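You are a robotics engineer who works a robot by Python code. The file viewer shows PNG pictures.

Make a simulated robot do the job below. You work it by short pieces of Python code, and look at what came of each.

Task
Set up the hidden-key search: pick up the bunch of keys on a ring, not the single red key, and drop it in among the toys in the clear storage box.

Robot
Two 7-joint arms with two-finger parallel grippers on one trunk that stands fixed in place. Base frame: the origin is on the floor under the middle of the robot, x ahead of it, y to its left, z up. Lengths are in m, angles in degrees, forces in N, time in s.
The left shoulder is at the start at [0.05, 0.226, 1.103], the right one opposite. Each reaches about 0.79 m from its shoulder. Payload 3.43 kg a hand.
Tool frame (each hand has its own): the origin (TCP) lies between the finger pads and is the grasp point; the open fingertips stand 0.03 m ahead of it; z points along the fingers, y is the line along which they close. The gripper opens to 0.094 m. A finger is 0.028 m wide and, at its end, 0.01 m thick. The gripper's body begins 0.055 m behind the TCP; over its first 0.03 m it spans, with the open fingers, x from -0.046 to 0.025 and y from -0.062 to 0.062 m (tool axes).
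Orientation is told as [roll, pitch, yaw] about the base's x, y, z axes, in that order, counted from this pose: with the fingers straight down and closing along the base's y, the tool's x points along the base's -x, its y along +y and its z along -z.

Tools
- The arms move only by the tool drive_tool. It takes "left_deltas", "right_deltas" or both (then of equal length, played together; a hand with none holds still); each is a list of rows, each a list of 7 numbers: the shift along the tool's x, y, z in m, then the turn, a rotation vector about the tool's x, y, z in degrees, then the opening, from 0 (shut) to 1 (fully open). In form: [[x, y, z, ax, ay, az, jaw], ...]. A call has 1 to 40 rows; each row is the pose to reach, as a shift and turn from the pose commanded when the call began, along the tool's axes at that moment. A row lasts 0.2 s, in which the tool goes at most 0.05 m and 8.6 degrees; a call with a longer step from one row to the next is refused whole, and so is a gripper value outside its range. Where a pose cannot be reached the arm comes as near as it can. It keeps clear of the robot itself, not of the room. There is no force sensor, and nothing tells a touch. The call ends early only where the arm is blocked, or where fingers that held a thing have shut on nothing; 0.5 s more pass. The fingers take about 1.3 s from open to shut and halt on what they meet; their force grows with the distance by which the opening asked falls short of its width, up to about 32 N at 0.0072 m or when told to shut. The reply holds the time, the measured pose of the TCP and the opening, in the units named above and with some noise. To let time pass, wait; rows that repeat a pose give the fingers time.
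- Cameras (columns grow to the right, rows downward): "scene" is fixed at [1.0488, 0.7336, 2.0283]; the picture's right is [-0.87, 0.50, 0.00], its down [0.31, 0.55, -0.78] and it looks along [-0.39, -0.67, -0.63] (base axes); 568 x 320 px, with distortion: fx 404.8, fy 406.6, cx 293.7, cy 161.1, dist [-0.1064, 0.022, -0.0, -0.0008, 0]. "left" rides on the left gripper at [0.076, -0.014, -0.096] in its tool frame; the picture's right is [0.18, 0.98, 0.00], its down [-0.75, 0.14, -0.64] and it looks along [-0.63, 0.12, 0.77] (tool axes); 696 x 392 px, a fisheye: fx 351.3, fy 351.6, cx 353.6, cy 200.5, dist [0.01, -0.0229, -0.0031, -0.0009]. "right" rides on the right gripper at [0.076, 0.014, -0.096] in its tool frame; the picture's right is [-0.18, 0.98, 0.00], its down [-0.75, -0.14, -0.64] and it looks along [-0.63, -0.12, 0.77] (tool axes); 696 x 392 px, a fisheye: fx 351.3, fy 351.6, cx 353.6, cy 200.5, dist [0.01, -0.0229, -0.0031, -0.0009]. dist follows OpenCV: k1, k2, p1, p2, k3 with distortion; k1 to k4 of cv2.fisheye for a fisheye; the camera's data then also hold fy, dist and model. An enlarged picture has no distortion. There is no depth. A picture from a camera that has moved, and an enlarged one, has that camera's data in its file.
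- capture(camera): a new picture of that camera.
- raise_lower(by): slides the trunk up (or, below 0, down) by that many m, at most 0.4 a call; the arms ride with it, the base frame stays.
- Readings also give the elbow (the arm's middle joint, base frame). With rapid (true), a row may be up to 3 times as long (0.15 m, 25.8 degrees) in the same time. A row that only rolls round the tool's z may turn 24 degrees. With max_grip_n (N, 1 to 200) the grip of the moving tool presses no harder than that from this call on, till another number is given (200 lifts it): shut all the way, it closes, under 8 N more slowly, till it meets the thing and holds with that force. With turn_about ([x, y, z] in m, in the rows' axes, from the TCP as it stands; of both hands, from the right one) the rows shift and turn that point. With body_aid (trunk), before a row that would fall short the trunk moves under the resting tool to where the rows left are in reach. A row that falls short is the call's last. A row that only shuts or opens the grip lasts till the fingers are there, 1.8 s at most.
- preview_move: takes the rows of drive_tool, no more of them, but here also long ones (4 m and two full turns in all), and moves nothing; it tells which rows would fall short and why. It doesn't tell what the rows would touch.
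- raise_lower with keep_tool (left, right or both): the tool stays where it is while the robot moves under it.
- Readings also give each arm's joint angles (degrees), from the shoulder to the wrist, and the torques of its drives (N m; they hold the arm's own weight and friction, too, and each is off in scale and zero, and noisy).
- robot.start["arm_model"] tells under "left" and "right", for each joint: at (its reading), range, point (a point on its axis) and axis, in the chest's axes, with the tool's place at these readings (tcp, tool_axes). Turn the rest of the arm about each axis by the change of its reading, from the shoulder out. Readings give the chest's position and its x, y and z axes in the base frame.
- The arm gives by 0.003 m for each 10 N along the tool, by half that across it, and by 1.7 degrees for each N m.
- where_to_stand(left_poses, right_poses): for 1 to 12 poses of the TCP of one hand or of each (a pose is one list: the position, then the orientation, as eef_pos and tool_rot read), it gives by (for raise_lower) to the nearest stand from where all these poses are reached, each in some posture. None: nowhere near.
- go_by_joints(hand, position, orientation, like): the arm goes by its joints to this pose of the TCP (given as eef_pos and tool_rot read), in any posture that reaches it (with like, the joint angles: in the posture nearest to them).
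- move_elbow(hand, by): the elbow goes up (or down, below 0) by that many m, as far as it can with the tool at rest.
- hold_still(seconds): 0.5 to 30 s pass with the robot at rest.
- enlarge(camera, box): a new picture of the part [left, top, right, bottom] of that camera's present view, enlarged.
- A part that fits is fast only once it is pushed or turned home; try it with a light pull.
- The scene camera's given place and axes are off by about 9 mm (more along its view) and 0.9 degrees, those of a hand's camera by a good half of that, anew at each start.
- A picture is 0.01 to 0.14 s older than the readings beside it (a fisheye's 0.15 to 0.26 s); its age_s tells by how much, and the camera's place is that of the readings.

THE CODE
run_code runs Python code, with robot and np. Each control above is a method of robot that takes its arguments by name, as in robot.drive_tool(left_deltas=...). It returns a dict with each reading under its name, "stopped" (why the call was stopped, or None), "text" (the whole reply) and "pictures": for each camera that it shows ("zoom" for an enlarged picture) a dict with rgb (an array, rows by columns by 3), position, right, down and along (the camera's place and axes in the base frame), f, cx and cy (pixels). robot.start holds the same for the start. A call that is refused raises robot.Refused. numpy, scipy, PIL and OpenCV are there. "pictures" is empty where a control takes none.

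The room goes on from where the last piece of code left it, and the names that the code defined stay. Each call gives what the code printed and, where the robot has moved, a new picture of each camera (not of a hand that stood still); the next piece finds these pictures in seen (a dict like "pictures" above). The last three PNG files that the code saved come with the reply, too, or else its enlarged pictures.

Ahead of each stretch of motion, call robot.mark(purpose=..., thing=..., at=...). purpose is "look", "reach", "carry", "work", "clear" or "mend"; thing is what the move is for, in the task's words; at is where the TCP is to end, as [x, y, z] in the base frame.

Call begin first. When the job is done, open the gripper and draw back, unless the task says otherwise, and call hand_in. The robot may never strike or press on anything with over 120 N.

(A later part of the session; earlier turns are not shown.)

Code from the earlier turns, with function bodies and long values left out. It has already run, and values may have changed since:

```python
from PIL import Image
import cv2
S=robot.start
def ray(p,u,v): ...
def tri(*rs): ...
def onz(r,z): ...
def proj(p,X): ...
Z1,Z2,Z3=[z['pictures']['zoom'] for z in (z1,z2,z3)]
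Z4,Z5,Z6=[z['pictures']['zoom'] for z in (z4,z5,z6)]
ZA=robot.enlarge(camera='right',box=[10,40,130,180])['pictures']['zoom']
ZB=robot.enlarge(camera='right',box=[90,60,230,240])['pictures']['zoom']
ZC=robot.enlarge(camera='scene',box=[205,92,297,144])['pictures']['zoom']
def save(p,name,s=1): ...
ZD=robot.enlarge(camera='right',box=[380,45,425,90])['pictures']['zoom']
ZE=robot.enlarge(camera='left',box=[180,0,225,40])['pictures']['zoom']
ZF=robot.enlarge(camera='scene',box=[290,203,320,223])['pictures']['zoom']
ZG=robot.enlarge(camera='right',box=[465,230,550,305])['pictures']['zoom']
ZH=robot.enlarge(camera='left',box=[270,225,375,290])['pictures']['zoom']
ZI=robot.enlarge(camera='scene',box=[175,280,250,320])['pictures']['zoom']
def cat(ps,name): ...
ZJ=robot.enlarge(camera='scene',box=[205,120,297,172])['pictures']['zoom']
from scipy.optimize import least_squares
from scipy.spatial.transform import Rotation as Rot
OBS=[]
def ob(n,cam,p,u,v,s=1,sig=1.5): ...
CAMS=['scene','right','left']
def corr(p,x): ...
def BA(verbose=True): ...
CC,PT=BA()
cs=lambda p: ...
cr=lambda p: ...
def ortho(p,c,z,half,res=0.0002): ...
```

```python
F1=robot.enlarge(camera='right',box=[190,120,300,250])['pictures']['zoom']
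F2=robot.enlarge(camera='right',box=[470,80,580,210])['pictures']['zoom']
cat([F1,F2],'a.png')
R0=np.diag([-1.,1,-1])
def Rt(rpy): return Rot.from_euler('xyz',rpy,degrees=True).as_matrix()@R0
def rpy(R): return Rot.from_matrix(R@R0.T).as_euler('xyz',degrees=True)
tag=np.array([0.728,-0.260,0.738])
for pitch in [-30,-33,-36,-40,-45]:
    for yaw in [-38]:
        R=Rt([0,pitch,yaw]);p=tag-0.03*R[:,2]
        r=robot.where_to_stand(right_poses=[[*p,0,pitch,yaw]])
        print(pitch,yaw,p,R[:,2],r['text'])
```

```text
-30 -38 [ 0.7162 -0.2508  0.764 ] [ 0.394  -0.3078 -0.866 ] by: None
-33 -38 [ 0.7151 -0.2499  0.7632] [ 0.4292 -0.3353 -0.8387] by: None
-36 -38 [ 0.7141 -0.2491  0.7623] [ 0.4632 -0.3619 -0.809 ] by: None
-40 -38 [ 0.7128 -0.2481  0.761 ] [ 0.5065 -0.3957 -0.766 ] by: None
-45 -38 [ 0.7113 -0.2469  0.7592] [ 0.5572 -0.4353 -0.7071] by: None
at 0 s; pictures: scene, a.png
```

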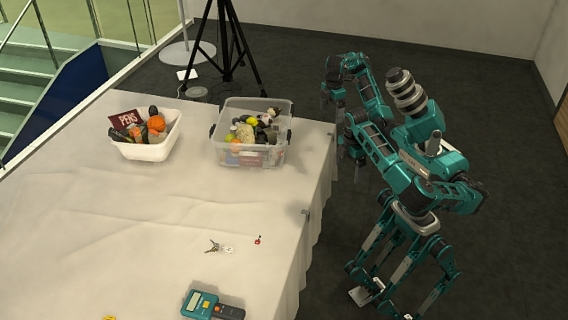

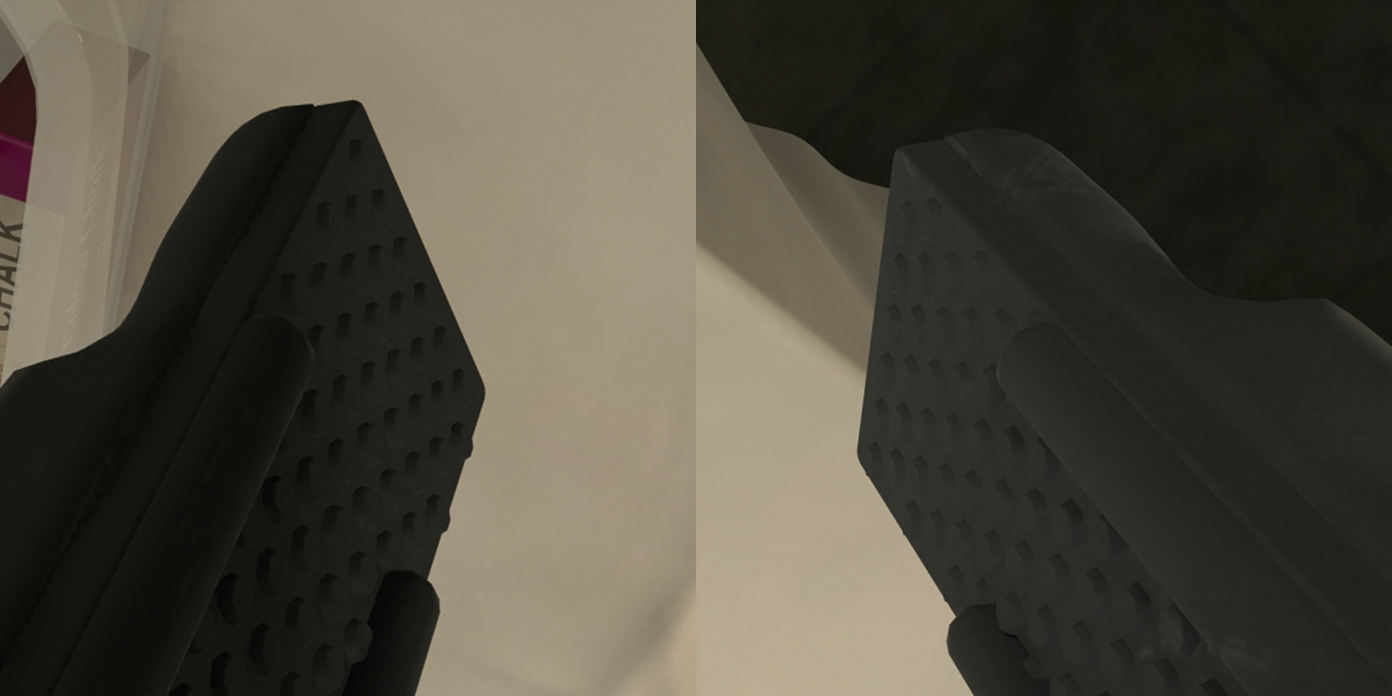

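```python
AM=S['arm_model']['right']
def fk(q,allp=False):
    T=np.eye(4);pts=[]
    for a,p,q0,qq in zip(AM['axis'],AM['point'],AM['at'],q):
        a=np.array(a)/np.linalg.norm(a);p=np.array(p)
        pts.append((T@np.r_[p,1])[:3])
        M=np.eye(4);M[:3,:3]=Rot.from_rotvec(a*np.radians(qq-q0)).as_matrix();M[:3,3]=p-M[:3,:3]@p
        T=T@M
    P=(T@np.r_[AM['tcp'],1])[:3];R=T[:3,:3]@np.array(AM['tool_axes']).T
    return (P,R,pts) if allp else (P,R)
for e in [2,10,20,30,40,50]:
    q=list(AM['at']);q[3]=e
    P,R,pts=fk(q,True);print(e,np.linalg.norm(pts[5]-pts[1]))
# finger corners in tool frame
Rs=Rt(S['right_tool_rot']);Ps=np.array(S['right_eef_pos'])
for nm,f in (('raw',lambda p:p),('corr',cr)):
  for p,uv,y in [(F1,(360,99),-.047),(F1,(486,392),-.047),(F2,(198,148),.047),(F2,(160,459),.047)]:
    o,d=ray(f(p),*uv);o=Rs.T@(o-Ps);d=Rs.T@d
    print(nm,o+d*(y-o[1])/d[1],o)
for pitch in [-30,-35,-40,-45,-50,-55]:
    for yaw in [-38,-30,-20]:
        R=Rt([0,pitch,yaw]);p=np.array([0.728,-0.260,0.731])-R@[0.014,0,0.03]
        w=p-0.19*R[:,2]
        r=robot.where_to_stand(right_poses=[[*p,0,pitch,yaw]])
        print(pitch,yaw,p,round(np.linalg.norm(w-[0.05,-0.2268,0.975]),4),r['text'])
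```

```text
2 0.5983630337452532
10 0.5989691139285107
20 0.5956252276874479
30 0.5877495258199188
40 0.5754019984518971
50 0.558676703916207
raw [ 0.0121 -0.047   0.0383] [ 0.0754  0.0141 -0.0949]
raw [-0.0203 -0.047   0.0374] [ 0.0754  0.0141 -0.0949]
raw [ 0.0358  0.047  -0.013 ] [ 0.0754  0.0141 -0.0949]
raw [ 0.0152  0.047  -0.0128] [ 0.0754  0.0141 -0.0949]
corr [ 0.0139 -0.047   0.0305] [ 0.0726  0.0104 -0.093 ]
corr [-0.0163 -0.047   0.0301] [ 0.0726  0.0104 -0.093 ]
corr [ 0.0285  0.047  -0.0004] [ 0.0726  0.0104 -0.093 ]
corr [ 0.0054  0.047  -0.0003] [ 0.0726  0.0104 -0.093 ]
-30 -38 [ 0.7257 -0.2582  0.764 ] 0.6033 by: None
-30 -30 [ 0.7255 -0.2586  0.764 ] 0.5953 by: None
-30 -20 [ 0.7253 -0.259   0.764 ] 0.5879 by: None
-35 -38 [ 0.7235 -0.2565  0.7636] 0.5914 by: None
-35 -30 [ 0.723  -0.2571  0.7636] 0.5818 by: None
-35 -20 [ 0.7226 -0.258   0.7636] 0.573 by: None
-40 -38 [ 0.7213 -0.2547  0.763 ] 0.5808 by: None
-40 -30 [ 0.7206 -0.2557  0.763 ] 0.5696 by: None
-40 -20 [ 0.72   -0.2571  0.763 ] 0.5593 by: -0.1
-45 -38 [ 0.7191 -0.253   0.7621] 0.5715 by: None
-45 -30 [ 0.7182 -0.2543  0.7621] 0.5588 by: -0.1
-45 -20 [ 0.7174 -0.2561  0.7621] 0.547 by: -0.1
-50 -38 [ 0.717  -0.2514  0.761 ] 0.5636 by: -0.1
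-50 -30 [ 0.7159 -0.253   0.761 ] 0.5496 by: -0.1
-50 -20 [ 0.7149 -0.2552  0.761 ] 0.5364 by: -0.1
-55 -38 [ 0.715  -0.2498  0.7597] 0.5574 by: -0.1
-55 -30 [ 0.7137 -0.2517  0.7597] 0.5421 by: -0.1
-55 -20 [ 0.7125 -0.2543  0.7597] 0.5277 by: -0.1
at 0 s; pictures: scene
```

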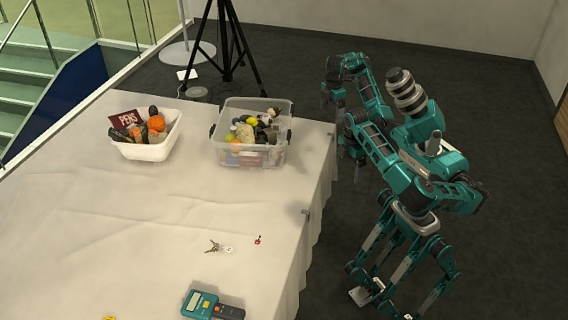

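```python
F3=robot.enlarge(camera='left',box=[160,80,270,210])['pictures']['zoom']
F4=robot.enlarge(camera='left',box=[420,120,530,250])['pictures']['zoom']
cat([F3,F4],'a.png')
G1=robot.enlarge(camera='scene',box=[305,75,375,125])['pictures']['zoom']
G2=robot.enlarge(camera='scene',box=[315,135,385,190])['pictures']['zoom']
save(G1,'b.png',2);save(G2,'c.png',2)
print(F1['f'],F2['f'],F3['f'],F4['f'])
```

```text
1721.4 1536.3 1616.0 1697.0
at 0 s; pictures: a.png, b.png, c.png
```

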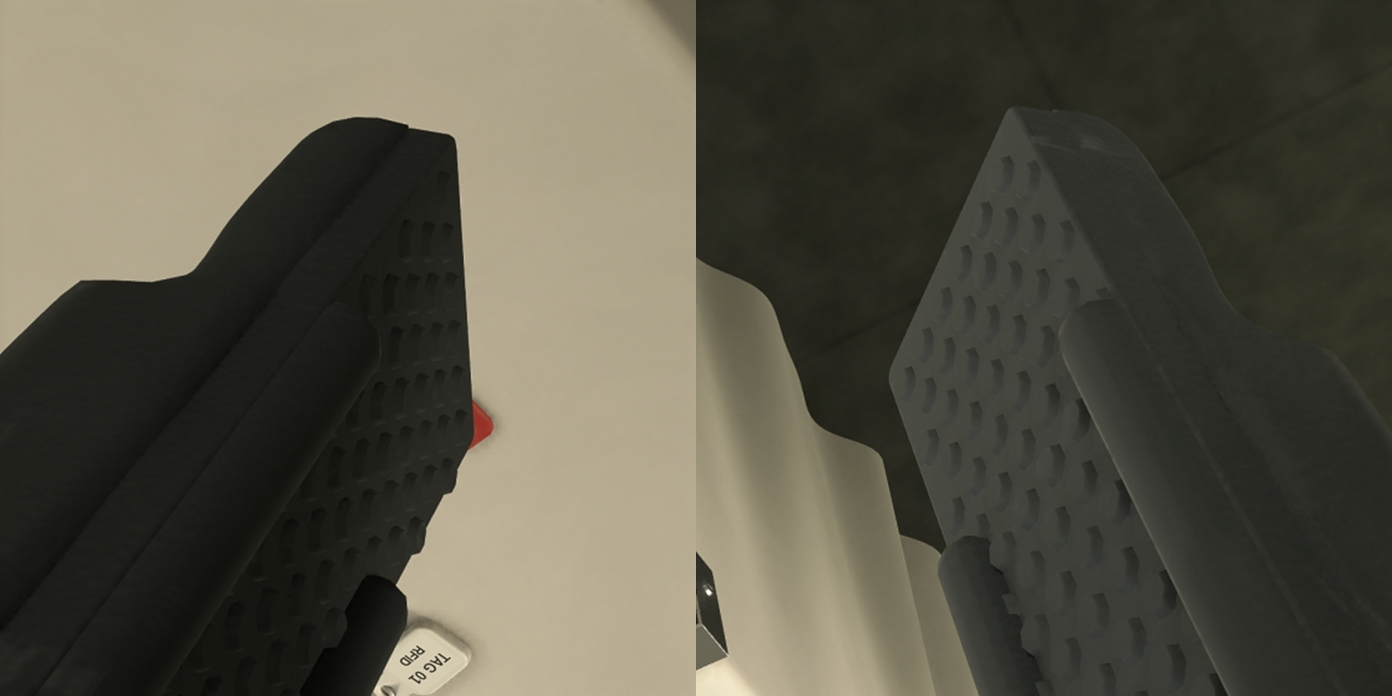

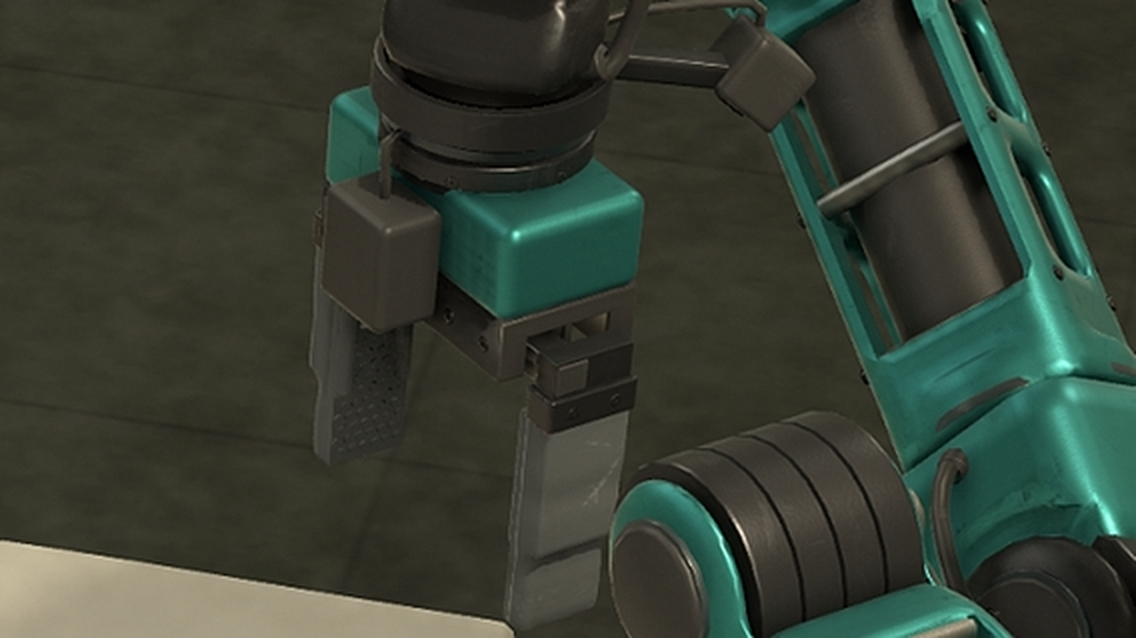

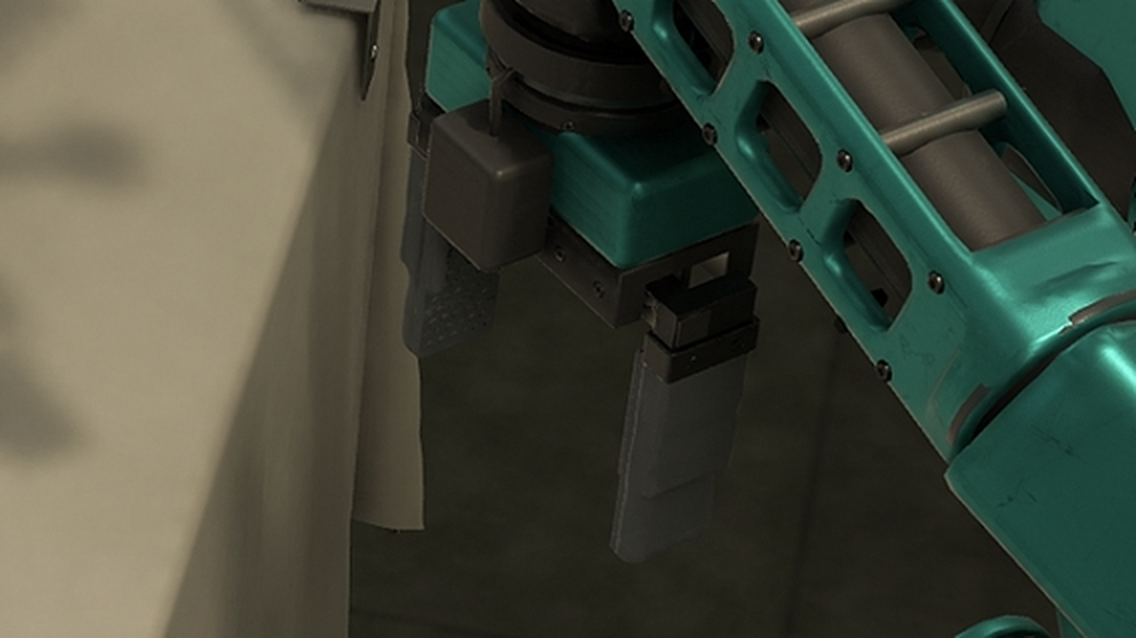

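```python
Rl=Rt(S['left_tool_rot']);Pl=np.array(S['left_eef_pos'])
def toolpose(p,hand):
    # tool pose implied by a hand picture's given camera pose
    s=1 if hand=='right' else -1
    A0=np.array([S['pictures']['right'][k] for k in ('right','down','along')]).T
    At=np.array([[-0.1840*s,0.9829,0],[-0.7545,-0.1413*s,-0.6409],[-0.6299,-0.1179*s,0.7677]]).T
    A=np.array([p['right'],p['down'],p['along']]).T
    R=A@At.T
    return p['position']-R@[0.076,0.014*s,-0.096],R
print(toolpose(F1,'right'),toolpose(F3,'left'))
FO=[] # cam,p,u,v,P,R,sx,sy,halfwidth,sig
Pr_,Rr_=toolpose(F1,'right');Pl_,Rl_=toolpose(F3,'left')
for p,uv,sx,sy in [(F1,(360,97),1,-1),(F1,(488,392),-1,-1),(F2,(198,146),1,1),(F2,(159,459),-1,1)]: FO.append(('right',p,*uv,Pr_,Rr_,sx,sy,.047,3))
for p,uv,sx,sy in [(F3,(456,134),1,-1),(F3,(474,444),-1,-1),(F4,(315,104),1,1),(F4,(191,379),-1,1)]: FO.append(('left',p,*uv,Pl_,Rl_,sx,sy,.047,3))
FO+= [('scene',G1,331/2,466/2,Ps,Rs,-1,-1,.047,3),('scene',G1,403/2,447/2,Ps,Rs,1,-1,.047,3),('scene',G2,420/2,358/2,Pl,Rl,-1,-1,.047,3),('scene',G2,492/2,326/2,Pl,Rl,1,-1,.047,3)]
def BA(verbose=True,show=None):
    names=sorted({o[0] for o in OBS if sum(1 for q in OBS if q[0]==o[0])>1})
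    obs=[o for o in OBS if o[0] in names]
    X0=np.array([tri(*[ray(o[2],o[3],o[4]) for o in obs if o[0]==n])[0] for n in names])
    sg=np.r_[np.array([[np.radians(.8)]*3+[.009,.009,.014],[np.radians(.5)]*3+[.005,.005,.008],[np.radians(.5)]*3+[.005,.005,.008]]).ravel(),.001,.001,.003]
    def f(x):
        C=x[:18].reshape(3,6);g=x[18:21];X=x[21:].reshape(-1,3);r=[x[:21]/sg]
        for n,c,p,u,v,s in obs:
            r.append((proj(corr(p,C[CAMS.index(c)]),X[names.index(n)])-[u,v])/s)
        for c,p,u,v,P,R,sx,sy,h,s in FO:
            r.append((proj(corr(p,C[CAMS.index(c)]),P+R@[sx*(.014+g[0]),sy*(h+.0005+g[1]),.03+g[2]])-[u,v])/s)
        return np.concatenate(r)
    R=least_squares(f,np.r_[np.zeros(21),X0.ravel()],x_scale=0.01)
    cov=np.linalg.inv(R.jac.T@R.jac);sd=np.sqrt(np.diag(cov))
    C=R.x[:18].reshape(3,6);X=R.x[21:].reshape(-1,3)
    if verbose:
        print('cost',R.cost,len(R.fun)-len(R.x),'finger',R.x[18:21],sd[18:21]);print(R.fun[-2*len(FO):])
        for i,(c,x) in enumerate(zip(CAMS,C)): print(c,np.degrees(x[:3]),x[3:],np.degrees(sd[6*i:6*i+3]),sd[6*i+3:6*i+6])
        for i,n in enumerate(names):
            if show is None or n in show: print(n,X[i],sd[21+3*i:24+3*i])
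    return dict(zip(CAMS,C)),dict(zip(names,X))
CC,PT=BA()
```

```text
(array([ 0.2316, -0.3377,  1.1798]), array([[-0.9999, -0.0007,  0.0005],
       [-0.0007,  0.9999,  0.0012],
       [-0.0004,  0.0011, -1.    ]])) (array([ 0.3381, -0.0671,  1.1418]), array([[-0.9999, -0.0009, -0.0004],
       [-0.001 ,  0.9999,  0.0005],
       [ 0.0003,  0.0005, -1.0001]]))
cost 12.185773608630786 60 finger [ 0.0001  0.0007 -0.0014] [0.0002 0.0006 0.0024]
[ 0.3057 -0.3291  0.2214  0.3259 -0.2209  0.0636 -0.4776  0.0987 -0.2113
  0.1217 -0.0728 -0.8227  0.6639  0.3476 -0.1188  0.1533  0.101  -0.1215
  0.399  -0.7698 -0.8552 -0.2789 -0.2864  0.2676]
scene [-0.8988  1.0235 -0.6914] [ 0.0024 -0.007  -0.0023] [0.1825 0.1843 0.2168] [0.0051 0.0052 0.008 ]
right [ 0.0942  0.3952 -0.4453] [-0.0095  0.0002  0.0161] [0.2498 0.1362 0.1075] [0.0004 0.0017 0.0023]
left [ 0.1031 -0.0813  0.2541] [0.0016 0.0018 0.0071] [0.2892 0.2073 0.1095] [0.0006 0.0017 0.0024]
c_bf [ 0.3415 -0.2844  0.6688] [0.0023 0.0013 0.004 ]
c_bn [ 0.3581 -0.2675  0.6692] [0.0023 0.0015 0.0039]
c_if [ 0.3667 -0.3097  0.7213] [0.002  0.0012 0.0036]
c_in [ 0.3832 -0.2931  0.7217] [0.0021 0.0012 0.0036]
c_of [ 0.3415 -0.2846  0.7216] [0.002  0.0012 0.0035]
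c_on [ 0.358  -0.2679  0.7218] [0.002  0.0012 0.0035]
cyl [ 0.304  -0.8526  0.7894] [0.0022 0.0052 0.0058]
goldtip [ 0.8309 -0.2941  0.7204] [0.0037 0.0017 0.0046]
l1a [ 0.2367 -0.6708  0.8841] [0.0016 0.0037 0.005 ]
l1b [ 0.2856 -0.5983  0.8847] [0.0018 0.0028 0.0045]
l2a [ 0.1044 -0.8654  0.8827] [0.0022 0.0078 0.0067]
l2b [ 0.1544 -0.7906  0.8841] [0.0019 0.0061 0.0061]
nose [ 0.1957 -0.9302  0.8531] [0.0017 0.0052 0.005 ]
orange [ 0.4787 -0.7669  0.8085] [0.0028 0.0038 0.005 ]
redhole [ 0.6235 -0.2386  0.7199] [0.0028 0.0015 0.004 ]
s1 [ 0.875  -0.0682  0.7522] [0.0037 0.002  0.0044]
s2 [ 0.9352 -0.1276  0.7519] [0.004  0.002  0.0047]
s3 [ 0.9865 -0.0761  0.7517] [0.0042 0.0022 0.0048]
s4 [ 0.9265 -0.0166  0.752 ] [0.0039 0.0023 0.0046]
sb [0.8272 0.0311 0.7528] [0.0035 0.0023 0.0041]
silvertip [ 0.787  -0.3478  0.719 ] [0.0035 0.0017 0.0045]
taghole [ 0.7572 -0.2752  0.7244] [0.0033 0.0016 0.0043]
at 0 s; pictures: none, as the robot has not moved
```

```python
cs=lambda p:corr(p,CC['scene']); cr=lambda p:corr(p,CC['right'])
tc=np.mean([onz(ray(cr(Z3),*uv),0.7265) for uv in [(404,366),(455,394),(406,450),(356,423)]],0);print(tc)
def grasp_pose(c,zt,pitch,yaw):
    R=Rt([0,pitch,yaw]);return np.array([c[0],c[1],zt])-R@[0.014,0,0.029],R
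gp,gR=grasp_pose(tc,0.7195,-45,-30)
robot.mark(purpose='reach',thing='bunch of keys on a ring',at=gp.tolist())
r=robot.raise_lower(by=-0.125);print(r['text'])
cur=[np.array([0.2319,-0.3377,1.180-0.125]),Rt([0,0,0])]
def row(P,R,jaw):
    return [*(cur[1].T@(P-cur[0])).tolist(),*Rot.from_matrix(cur[1].T@R).as_rotvec(degrees=True).tolist(),float(jaw)]
for pitch,yaw in [(-45,-38),(-45,-30),(-42,-34),(-40,-30),(-40,-25),(-35,-25)]:
    P,R=grasp_pose(tc,0.7195,pitch,yaw)
    pv=robot.preview_move(right_deltas=[row(P-0.06*R[:,2]+[0,0,0.03],R,.6),row(P,R,.6)])
    print(pitch,yaw,np.linalg.norm(P-0.19*R[:,2]-[0.05,-0.2256,0.978]),pv['text'])
```

```text
[ 0.7354 -0.2598  0.7265]
time: 2.1
left_eef_pos: [0.3393, -0.0684, 1.0165]
left_tool_rot: [0.0, -0.1, 0.1]
left_width: 0.0941
left_joint angles: [115.1, 0.7, -74.3, 83.8, -65.6, 107.1, -89.7]
left_joint torques: [11.7, 3.03, 5.09, -1.37, -0.04, -0.1, -0.01]
left_elbow: [0.3247, 0.2094, 1.1113]
right_eef_pos: [0.233, -0.3373, 1.0566]
right_tool_rot: [0.0, 0.0, 0.0]
right_width: 0.094
right_joint angles: [23.5, 120.2, 18.7, 118.0, -41.5, 110.0, -144.3]
right_joint torques: [2.55, 6.37, 3.17, -3.11, -0.04, -0.09, 0.02]
right_elbow: [0.0055, -0.4851, 1.1313]
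trunk travel left (down, up): [-0.006, 0.261]
chest position: [0.0005, 0.0011, 0.9798]
chest axes: [[1.0, 0.0, 0.0], [0.0, 1.0, 0.0], [0.0, 0.0, 1.0]]
-45 -38 0.5814182045133618 right hand would fall short: row 1, 2 (row 1: joint 1, 2 at its end (1 is at the shoulder); short by 0.1 m and 11.0 degrees; another posture of the arm reaches the last pose; with body_aid the robot looks for a place from which the rows are in reach)
-45 -30 0.568938247945615 right hand would fall short: row 1, 2 (row 1: joint 1, 2 at its end (1 is at the shoulder); short by 0.078 m and 8.0 degrees; another posture of the arm reaches the last pose; with body_aid the robot looks for a place from which the rows are in reach)
-42 -34 0.5805260158022549 right hand would fall short: row 1, 2 (row 1: joint 1, 2 at its end (1 is at the shoulder); short by 0.091 m and 9.0 degrees; another posture of the arm reaches the last pose; with body_aid the robot looks for a place from which the rows are in reach)
-40 -30 0.5793908845940456 right hand would fall short: row 1, 2 (row 1: joint 1, 2 at its end (1 is at the shoulder); short by 0.083 m and 8.0 degrees; another posture of the arm reaches the last pose; with body_aid the robot looks for a place from which the rows are in reach)
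-40 -25 0.5737598668055989 right hand would fall short: row 1, 2 (row 1: joint 1, 2 at its end (1 is at the shoulder); short by 0.071 m and 6.0 degrees; another posture of the arm reaches the last pose; with body_aid the robot looks for a place from which the rows are in reach)
-35 -25 0.5864312825983496 right hand would fall short: row 1, 2 (row 1: joint 1, 2 at its end (1 is at the shoulder); short by 0.08 m and 7.0 degrees; another posture of the arm reaches the last pose; with body_aid the robot looks for a place from which the rows are in reach)
at 2 s; pictures: scene, right, left
```

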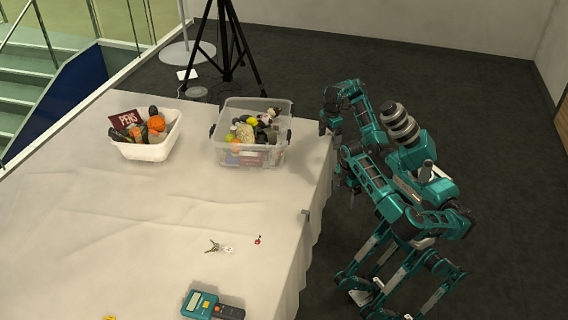

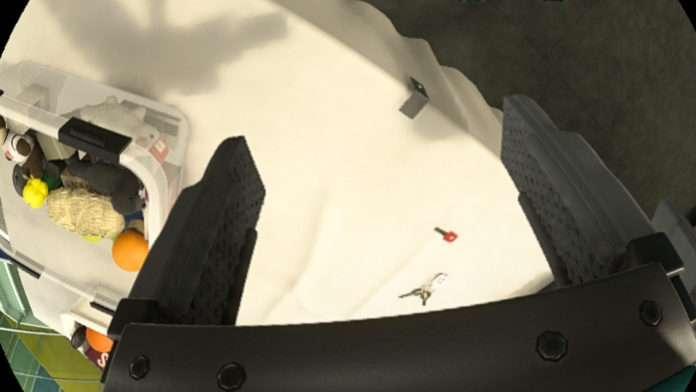

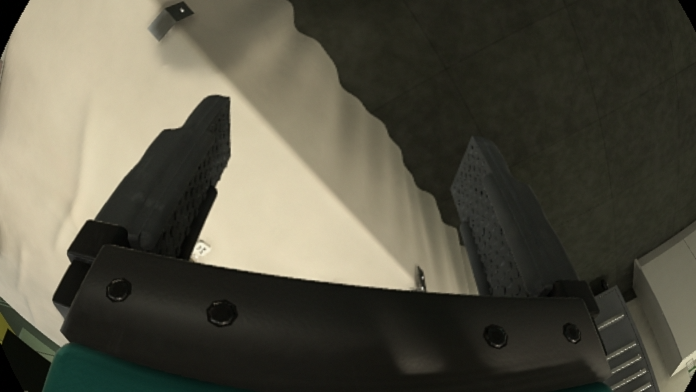

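```python
ZK=robot.enlarge(camera='right',box=[385,220,475,310])['pictures']['zoom']
ZL=robot.enlarge(camera='right',box=[390,72,440,122])['pictures']['zoom']
cat([ZK,ZL],'a.png')
chest=np.array([0,0,0.978]);RG=np.array(AM['range'])
q0=np.array(r['right_joint angles'])
def ik(P,R,qs,w=1e-4):
    def f(q):
        p,Rr=fk(q);return np.r_[(p+chest-P)*10,Rot.from_matrix(Rr@R.T).as_rotvec()*2,w*(q-qs)]
    s=least_squares(f,np.clip(qs,RG[:,0]+1,RG[:,1]-1),bounds=(RG[:,0],RG[:,1]))
    return s.x,np.linalg.norm(s.fun[:6])
P,R=grasp_pose(tc,0.7195,-45,-34)
Ppre=P-0.05*R[:,2]+[0,0,0.05]
print(P,Ppre)
rng=np.random.default_rng(0);sols=[]
for i in range(60):
    q,e=ik(Ppre,R,rng.uniform(RG[:,0],RG[:,1]))
    if e<2e-3: sols.append(q)
sols.sort(key=lambda q:np.abs(q-q0).sum())
np.set_printoptions(precision=3,suppress=True,linewidth=200)
for q in sols[:22]:
    path=np.array([fk(q0+(q-q0)*t)[0]+chest for t in np.linspace(0,1,21)])
    d=(Ppre-cur[0]);d/=np.linalg.norm(d)
    dev=np.linalg.norm(np.cross(path-cur[0],d),axis=1).max()
    print(q.round(0),'elbow',fk(q,True)[2][3]+chest,'dev',round(dev,3),'mid',path[7],path[14],'minz',path[:,2].min().round(3))
```

```text
[ 0.7266 -0.2538  0.7499] [ 0.6973 -0.2341  0.8353]
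[  60.  -13.    9.   59.  141.   79. -151.] elbow [ 0.317 -0.16   0.848] dev 0.311 mid [ 0.18  -0.377  1.196] [ 0.393 -0.62   1.031] minz 0.835
[  60.  -12.    7.   59.  143.   80. -150.] elbow [ 0.318 -0.166  0.847] dev 0.31 mid [ 0.181 -0.377  1.196] [ 0.397 -0.618  1.033] minz 0.835
[  76.   19.  -62.   59. -156.   84. -114.] elbow [ 0.337 -0.306  0.915] dev 0.19 mid [ 0.397 -0.467  0.952] [ 0.577 -0.4    0.81 ] minz 0.798
[  64.  -23.   29.   59.  124.   71. -158.] elbow [ 0.312 -0.116  0.869] dev 0.319 mid [ 0.167 -0.38   1.202] [ 0.36  -0.636  1.017] minz 0.835
[  81.   21.  -74.   59. -146.   81. -109.] elbow [ 0.338 -0.316  0.939] dev 0.179 mid [ 0.395 -0.457  0.944] [ 0.574 -0.382  0.803] minz 0.792
[  96.   21. -104.   59. -124.   71.  -99.] elbow [ 0.339 -0.317  1.004] dev 0.148 mid [ 0.396 -0.429  0.924] [ 0.568 -0.324  0.781] minz 0.773
[ 102.   19. -117.   59. -114.   66.  -96.] elbow [ 0.339 -0.308  1.029] dev 0.134 mid [ 0.398 -0.413  0.914] [ 0.564 -0.294  0.769] minz 0.761
[ 106.   17. -126.   59. -108.   62.  -94.] elbow [ 0.338 -0.298  1.046] dev 0.129 mid [ 0.401 -0.4    0.908] [ 0.56  -0.27   0.759] minz 0.751
[ 110.   13. -136.   59.  -99.   56.  -92.] elbow [ 0.336 -0.283  1.065] dev 0.143 mid [ 0.404 -0.383  0.899] [ 0.553 -0.241  0.746] minz 0.737
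[ 111.   12. -140.   59.  -96.   55.  -92.] elbow [ 0.335 -0.276  1.071] dev 0.151 mid [ 0.405 -0.376  0.896] [ 0.55 -0.23  0.74] minz 0.732
[ 112.   11. -142.   59.  -94.   53.  -92.] elbow [ 0.335 -0.272  1.074] dev 0.156 mid [ 0.405 -0.372  0.894] [ 0.548 -0.223  0.737] minz 0.728
[ 113.    9. -147.   59.  -89.   51.  -92.] elbow [ 0.334 -0.262  1.082] dev 0.169 mid [ 0.406 -0.362  0.89 ] [ 0.542 -0.207  0.729] minz 0.719
[ 64. -23.  29.  59. -56. -71.  22.] elbow [ 0.312 -0.116  0.869] dev 0.384 mid [ 0.391 -0.415  1.251] [ 0.578 -0.616  1.076] minz 0.835
[ 64. -23.  29.  59. -56. -71.  22.] elbow [ 0.312 -0.116  0.869] dev 0.384 mid [ 0.391 -0.415  1.251] [ 0.578 -0.616  1.076] minz 0.835
[ 60.  -8.  -0.  59. -31. -82.  34.] elbow [ 0.32  -0.183  0.844] dev 0.352 mid [ 0.426 -0.391  1.219] [ 0.632 -0.552  1.066] minz 0.835
[ 60.  -5.  -6.  59. -25. -84.  37.] elbow [ 0.322 -0.199  0.844] dev 0.345 mid [ 0.431 -0.387  1.213] [ 0.642 -0.539  1.062] minz 0.835
[ 60.  -2. -11.  59. -21. -85.  39.] elbow [ 0.324 -0.21   0.845] dev 0.341 mid [ 0.434 -0.385  1.21 ] [ 0.648 -0.531  1.059] minz 0.835
[ 62.   4. -23.  59.  -9. -87.  46.] elbow [ 0.328 -0.241  0.854] dev 0.326 mid [ 0.441 -0.378  1.199] [ 0.664 -0.506  1.05 ] minz 0.835
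[ 65.  10. -34.  59.   1. -87.  52.] elbow [ 0.331 -0.265  0.867] dev 0.313 mid [ 0.446 -0.373  1.19 ] [ 0.676 -0.485  1.04 ] minz 0.835
[ 70.  15. -49.  59.  14. -86.  60.] elbow [ 0.334 -0.29   0.891] dev 0.293 mid [ 0.449 -0.367  1.179] [ 0.689 -0.456  1.025] minz 0.835
[ 77.  19. -64.  59.  26. -83.  67.] elbow [ 0.337 -0.309  0.92 ] dev 0.273 mid [ 0.451 -0.362  1.167] [ 0.699 -0.424  1.008] minz 0.835
[ 80.  20. -70.  59.  31. -82.  69.] elbow [ 0.338 -0.313  0.932] dev 0.264 mid [ 0.452 -0.36   1.162] [ 0.703 -0.411  1.001] minz 0.835
at 2 s; pictures: a.png
```

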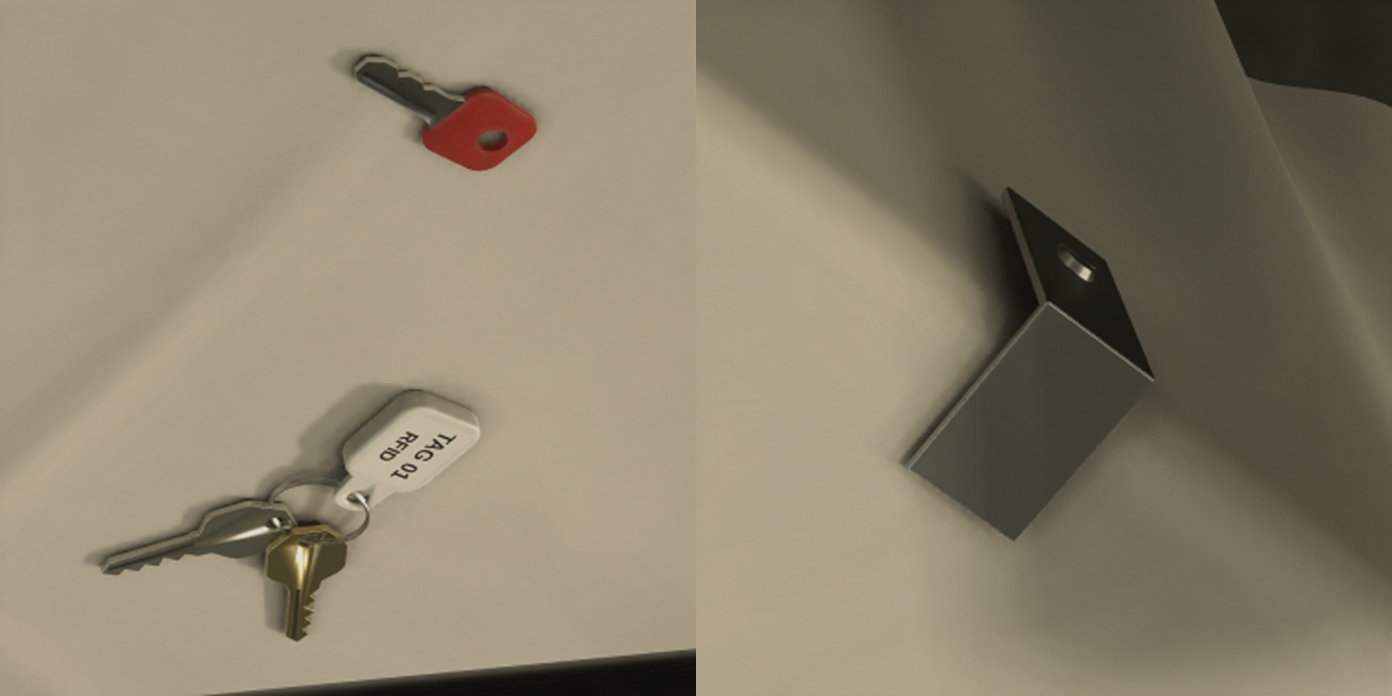

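```python
for n,uv in [('c_if',(211,466)),('c_of',(352,302)),('c_on',(459,379)),('c_in',(319,541)),('c_bf',(312,187))]: ob(n,'right',ZL,*uv,sig=7)
for n,uv in [('redhole',(492,140)),('silvertip',(102,570)),('goldtip',(297,641)),('taghole',(355,498))]: ob(n,'right',ZK,*uv,sig=4)
np.set_printoptions(precision=4,suppress=True,linewidth=200)
CC,PT=BA(show=['redhole','silvertip','goldtip','taghole'])
qs=np.array([88,21,-88,59,-135,76,-104.])
for Pp,pr in [([0.69,-0.232,0.87],[0,-45,-34]),([0.66,-0.225,0.86],[0,-42,-34]),([0.63,-0.235,0.87],[0,-35,-30]),([0.60,-0.25,0.89],[0,-30,-25])]:
    q,e=ik(np.array(Pp),Rt(pr),qs)
    print(Pp,pr,q.round(0),e,fk(q,True)[2][3]+chest)
    for t in np.linspace(0,1,11):
        p,Rr,pts=fk(q0+(q-q0)*t,True);print('  ',(p+chest).round(3),rpy(Rr).round(0),(pts[5]+chest).round(3),(pts[3]+chest).round(3))
```

```text
cost 31.590589288477332 78 finger [ 0.      0.0003 -0.0025] [0.0002 0.0005 0.0024]
[ 0.0863 -0.5726  0.4552 -0.3554 -0.2653  0.6484 -0.733   0.735  -0.5154 -0.4685  0.3032 -1.6761  0.9522  0.8247 -0.0194  0.9217 -0.4464 -0.0599 -0.0778 -0.8576 -0.3707  0.2197  0.2905  0.5998]
scene [-0.67    0.6948 -0.0616] [ 0.0121 -0.0043  0.0116] [0.1756 0.1703 0.1705] [0.0047 0.005  0.0067]
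right [-0.465  0.07  -0.597] [-0.0086 -0.0006  0.0158] [0.192  0.1159 0.0982] [0.0004 0.0016 0.0023]
left [-0.1866 -0.845  -0.1048] [0.0038 0.0016 0.0072] [0.2461 0.1609 0.0861] [0.0004 0.0017 0.0023]
goldtip [ 0.8287 -0.2989  0.7314] [0.0033 0.0014 0.0035]
redhole [ 0.6235 -0.2435  0.7282] [0.0026 0.0012 0.0032]
silvertip [ 0.785  -0.3521  0.7298] [0.0032 0.0014 0.0035]
taghole [ 0.7559 -0.28    0.7343] [0.003  0.0013 0.0034]
[0.69, -0.232, 0.87] [0, -45, -34] [  91.   23.  -87.   62. -134.   81. -105.] 2.187805879941283e-06 [ 0.3376 -0.3253  0.9861]
   [ 0.232 -0.338  1.055] [-0.  0. -0.] [ 0.232 -0.338  1.245] [ 0.004 -0.485  1.131]
   [ 0.272 -0.382  1.038] [  9.  -5. -12.] [ 0.249 -0.408  1.225] [ 0.012 -0.509  1.082]
   [ 0.315 -0.418  1.008] [ 17.  -6. -22.] [ 0.276 -0.462  1.188] [ 0.032 -0.524  1.035]
   [ 0.363 -0.438  0.966] [ 22.  -4. -31.] [ 0.315 -0.494  1.141] [ 0.064 -0.529  0.992]
   [ 0.415 -0.44   0.92 ] [ 24.  -2. -37.] [ 0.364 -0.499  1.093] [ 0.103 -0.525  0.958]
   [ 0.467 -0.424  0.876] [ 23.  -1. -41.] [ 0.417 -0.478  1.051] [ 0.149 -0.51   0.934]
   [ 0.519 -0.393  0.841] [ 19.  -2. -43.] [ 0.47  -0.434  1.02 ] [ 0.197 -0.487  0.923]
   [ 0.567 -0.354  0.819] [ 15.  -8. -44.] [ 0.515 -0.373  1.001] [ 0.243 -0.455  0.924]
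   [ 0.611 -0.313  0.814] [ 10. -17. -42.] [ 0.548 -0.302  0.993] [ 0.283 -0.417  0.936]
   [ 0.653 -0.273  0.83 ] [  6. -29. -39.] [ 0.569 -0.228  0.995] [ 0.316 -0.373  0.958]
   [ 0.69  -0.232  0.87 ] [  0. -45. -34.] [ 0.579 -0.157  1.004] [ 0.338 -0.325  0.986]
[0.66, -0.225, 0.86] [0, -42, -34] [  91.   27.  -87.   71. -132.   85. -101.] 7.401964096409931e-06 [ 0.3304 -0.3441  0.9825]
   [ 0.232 -0.338  1.055] [-0.  0. -0.] [ 0.232 -0.338  1.245] [ 0.004 -0.485  1.131]
   [ 0.268 -0.379  1.036] [  8.  -5. -11.] [ 0.248 -0.403  1.224] [ 0.011 -0.509  1.084]
   [ 0.307 -0.412  1.005] [ 15.  -5. -22.] [ 0.274 -0.453  1.188] [ 0.03  -0.523  1.038]
   [ 0.351 -0.431  0.965] [ 20.  -4. -30.] [ 0.31  -0.481  1.144] [ 0.059 -0.529  0.996]
   [ 0.399 -0.431  0.921] [ 21.  -2. -36.] [ 0.355 -0.485  1.099] [ 0.097 -0.526  0.963]
   [ 0.449 -0.415  0.881] [ 20.  -1. -39.] [ 0.405 -0.464  1.059] [ 0.141 -0.514  0.939]
   [ 0.497 -0.385  0.848] [ 17.  -2. -42.] [ 0.454 -0.422  1.029] [ 0.187 -0.493  0.927]
   [ 0.542 -0.347  0.826] [ 13.  -7. -42.] [ 0.496 -0.364  1.01 ] [ 0.232 -0.464  0.926]
   [ 0.585 -0.306  0.819] [  9. -16. -41.] [ 0.527 -0.295  1.   ] [ 0.273 -0.429  0.936]
   [ 0.624 -0.266  0.83 ] [  5. -27. -39.] [ 0.547 -0.223  0.998] [ 0.306 -0.389  0.956]
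   [ 0.66  -0.225  0.86 ] [ -0. -42. -34.] [ 0.555 -0.154  1.001] [ 0.33  -0.344  0.983]
[0.63, -0.235, 0.87] [0, -35, -30] [  92.   33.  -84.   78. -124.   88. -106.] 9.914030308431814e-06 [ 0.316  -0.3733  0.9883]
   [ 0.232 -0.338  1.055] [-0.  0. -0.] [ 0.232 -0.338  1.245] [ 0.004 -0.485  1.131]
   [ 0.264 -0.376  1.037] [  8.  -4. -10.] [ 0.245 -0.398  1.225] [ 0.01  -0.507  1.086]
   [ 0.299 -0.406  1.009] [ 14.  -5. -19.] [ 0.268 -0.444  1.193] [ 0.026 -0.522  1.043]
   [ 0.339 -0.423  0.974] [ 19.  -4. -26.] [ 0.3   -0.472  1.153] [ 0.052 -0.529  1.004]
   [ 0.383 -0.424  0.936] [ 21.  -3. -31.] [ 0.341 -0.477  1.113] [ 0.087 -0.528  0.972]
   [ 0.429 -0.409  0.9  ] [ 21.  -2. -35.] [ 0.386 -0.461  1.078] [ 0.128 -0.518  0.949]
   [ 0.475 -0.383  0.871] [ 18.  -3. -36.] [ 0.432 -0.426  1.051] [ 0.172 -0.502  0.936]
   [ 0.518 -0.348  0.852] [ 15.  -6. -37.] [ 0.472 -0.374  1.034] [ 0.215 -0.478  0.935]
   [ 0.558 -0.31   0.844] [ 10. -13. -36.] [ 0.504 -0.313  1.026] [ 0.255 -0.448  0.944]
   [ 0.596 -0.272  0.849] [  6. -23. -34.] [ 0.525 -0.246  1.023] [ 0.29  -0.413  0.962]
   [ 0.63  -0.235  0.87 ] [ -0. -35. -30.] [ 0.536 -0.181  1.026] [ 0.316 -0.373  0.988]
[0.6, -0.25, 0.89] [0, -30, -25] [  94.   39.  -81.   84. -116.   90. -112.] 1.2587099227089163e-05 [ 0.2978 -0.4015  0.9964]
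   [ 0.232 -0.338  1.055] [-0.  0. -0.] [ 0.232 -0.338  1.245] [ 0.004 -0.485  1.131]
   [ 0.259 -0.373  1.039] [ 7. -4. -9.] [ 0.243 -0.394  1.227] [ 0.008 -0.506  1.089]
   [ 0.29  -0.4    1.013] [ 13.  -5. -17.] [ 0.261 -0.437  1.198] [ 0.022 -0.521  1.048]
   [ 0.326 -0.416  0.983] [ 18.  -5. -23.] [ 0.289 -0.463  1.163] [ 0.045 -0.528  1.011]
   [ 0.366 -0.418  0.95 ] [ 20.  -4. -27.] [ 0.325 -0.471  1.128] [ 0.077 -0.529  0.981]
   [ 0.409 -0.406  0.92 ] [ 21.  -3. -30.] [ 0.366 -0.459  1.097] [ 0.114 -0.523  0.959]
   [ 0.452 -0.383  0.895] [ 19.  -4. -31.] [ 0.409 -0.429  1.074] [ 0.155 -0.51   0.947]
   [ 0.493 -0.352  0.878] [ 16.  -7. -31.] [ 0.447 -0.385  1.06 ] [ 0.197 -0.49   0.945]
   [ 0.532 -0.318  0.871] [ 12. -12. -31.] [ 0.479 -0.331  1.053] [ 0.236 -0.465  0.953]
   [ 0.568 -0.283  0.874] [  6. -20. -29.] [ 0.501 -0.271  1.052] [ 0.271 -0.435  0.971]
   [ 0.6  -0.25  0.89] [ -0. -30. -25.] [ 0.514 -0.21   1.055] [ 0.298 -0.401  0.996]
at 2 s; pictures: none, as the robot has not moved
```

```python
robot.mark(purpose='reach',thing='bunch of keys on a ring',at=[0.726,-0.255,0.755])
r=robot.go_by_joints(hand='right',position=[0.63,-0.235,0.87],orientation=[0,-35,-30],like=[92,33,-84,78,-124,88,-106])
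print(r['text'])
cur=[np.array([0.63,-0.235,0.87]),Rt([0,-35,-30])]
```

```text
time: 5.6
left_eef_pos: [0.3395, -0.0683, 1.016]
left_tool_rot: [0.0, -0.1, 0.1]
left_width: 0.0941
left_joint angles: [115.2, 0.6, -74.3, 83.6, -65.5, 107.2, -89.8]
left_joint torques: [11.69, 2.44, 5.43, -1.55, 0.01, 0.02, 0.01]
left_elbow: [0.3224, 0.2118, 1.1114]
right_eef_pos: [0.6306, -0.2346, 0.87]
right_tool_rot: [0.0, -34.8, -30.2]
right_width: 0.094
right_joint angles: [92.1, 32.6, -84.1, 77.4, -123.4, 87.7, -106.3]
right_joint torques: [13.83, -0.23, 5.92, 0.43, -0.58, -0.26, -0.06]
right_elbow: [0.3176, -0.3727, 0.9903]
trunk travel left (down, up): [-0.006, 0.261]
chest position: [0.0001, 0.0, 0.9769]
chest axes: [[1.0, 0.0, -0.0001], [0.0, 1.0, 0.0], [0.0001, 0.0, 1.0]]
at 6 s; pictures: scene, right
```

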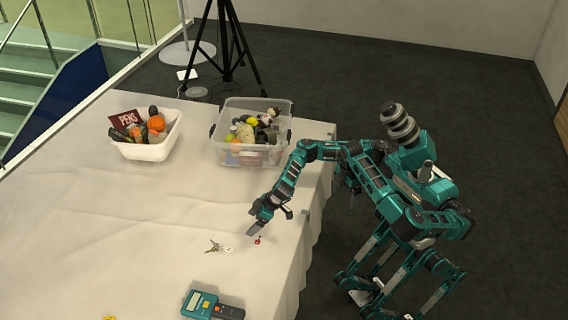

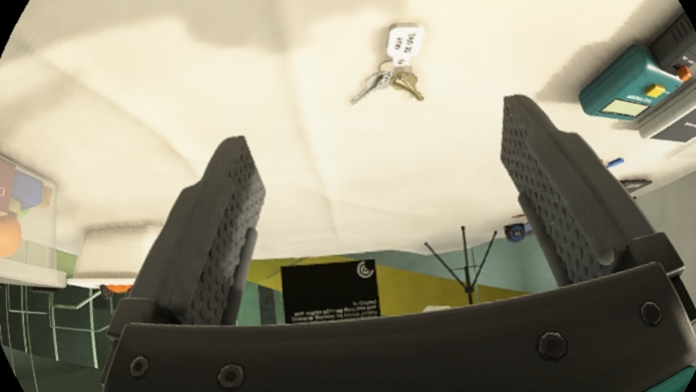

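```python
ZM=robot.enlarge(camera='right',box=[340,12,440,112])['pictures']['zoom']
ZN=robot.enlarge(camera='right',box=[575,30,690,130])['pictures']['zoom']
ZO=robot.enlarge(camera='scene',box=[195,210,280,258])['pictures']['zoom']
save(ZM,'a.png',1.5);save(ZN,'b.png',1.5);save(ZO,'c.png',2.5)
print(toolpose(ZM,'right')[0],rpy(toolpose(ZM,'right')[1]),toolpose(ZN,'right')[0],toolpose(ZK,'right')[0],rpy(toolpose(ZK,'right')[1]))
c=robot.capture(camera='right');print(c.keys(),toolpose(c['pictures']['right'],'right')[0])
for n in ['goldtip','silvertip','taghole']: print(n,proj(cr(ZM),PT[n])*1.5)
```

```text
[ 0.631  -0.2354  0.8694] [ -0.0862 -35.058  -30.146 ] [ 0.631  -0.2354  0.8694] [ 0.2313 -0.3387  1.0574] [-0.0587 -0.1683 -0.0471]
dict_keys(['stopped', 'text', 'taken', 'pictures']) [ 0.631  -0.2354  0.8694]
goldtip [790.1432 989.3521]
silvertip [ 176.2498 1025.0462]
taghole [607.9659 642.4338]
at 6 s; pictures: a.png, b.png, c.png
```

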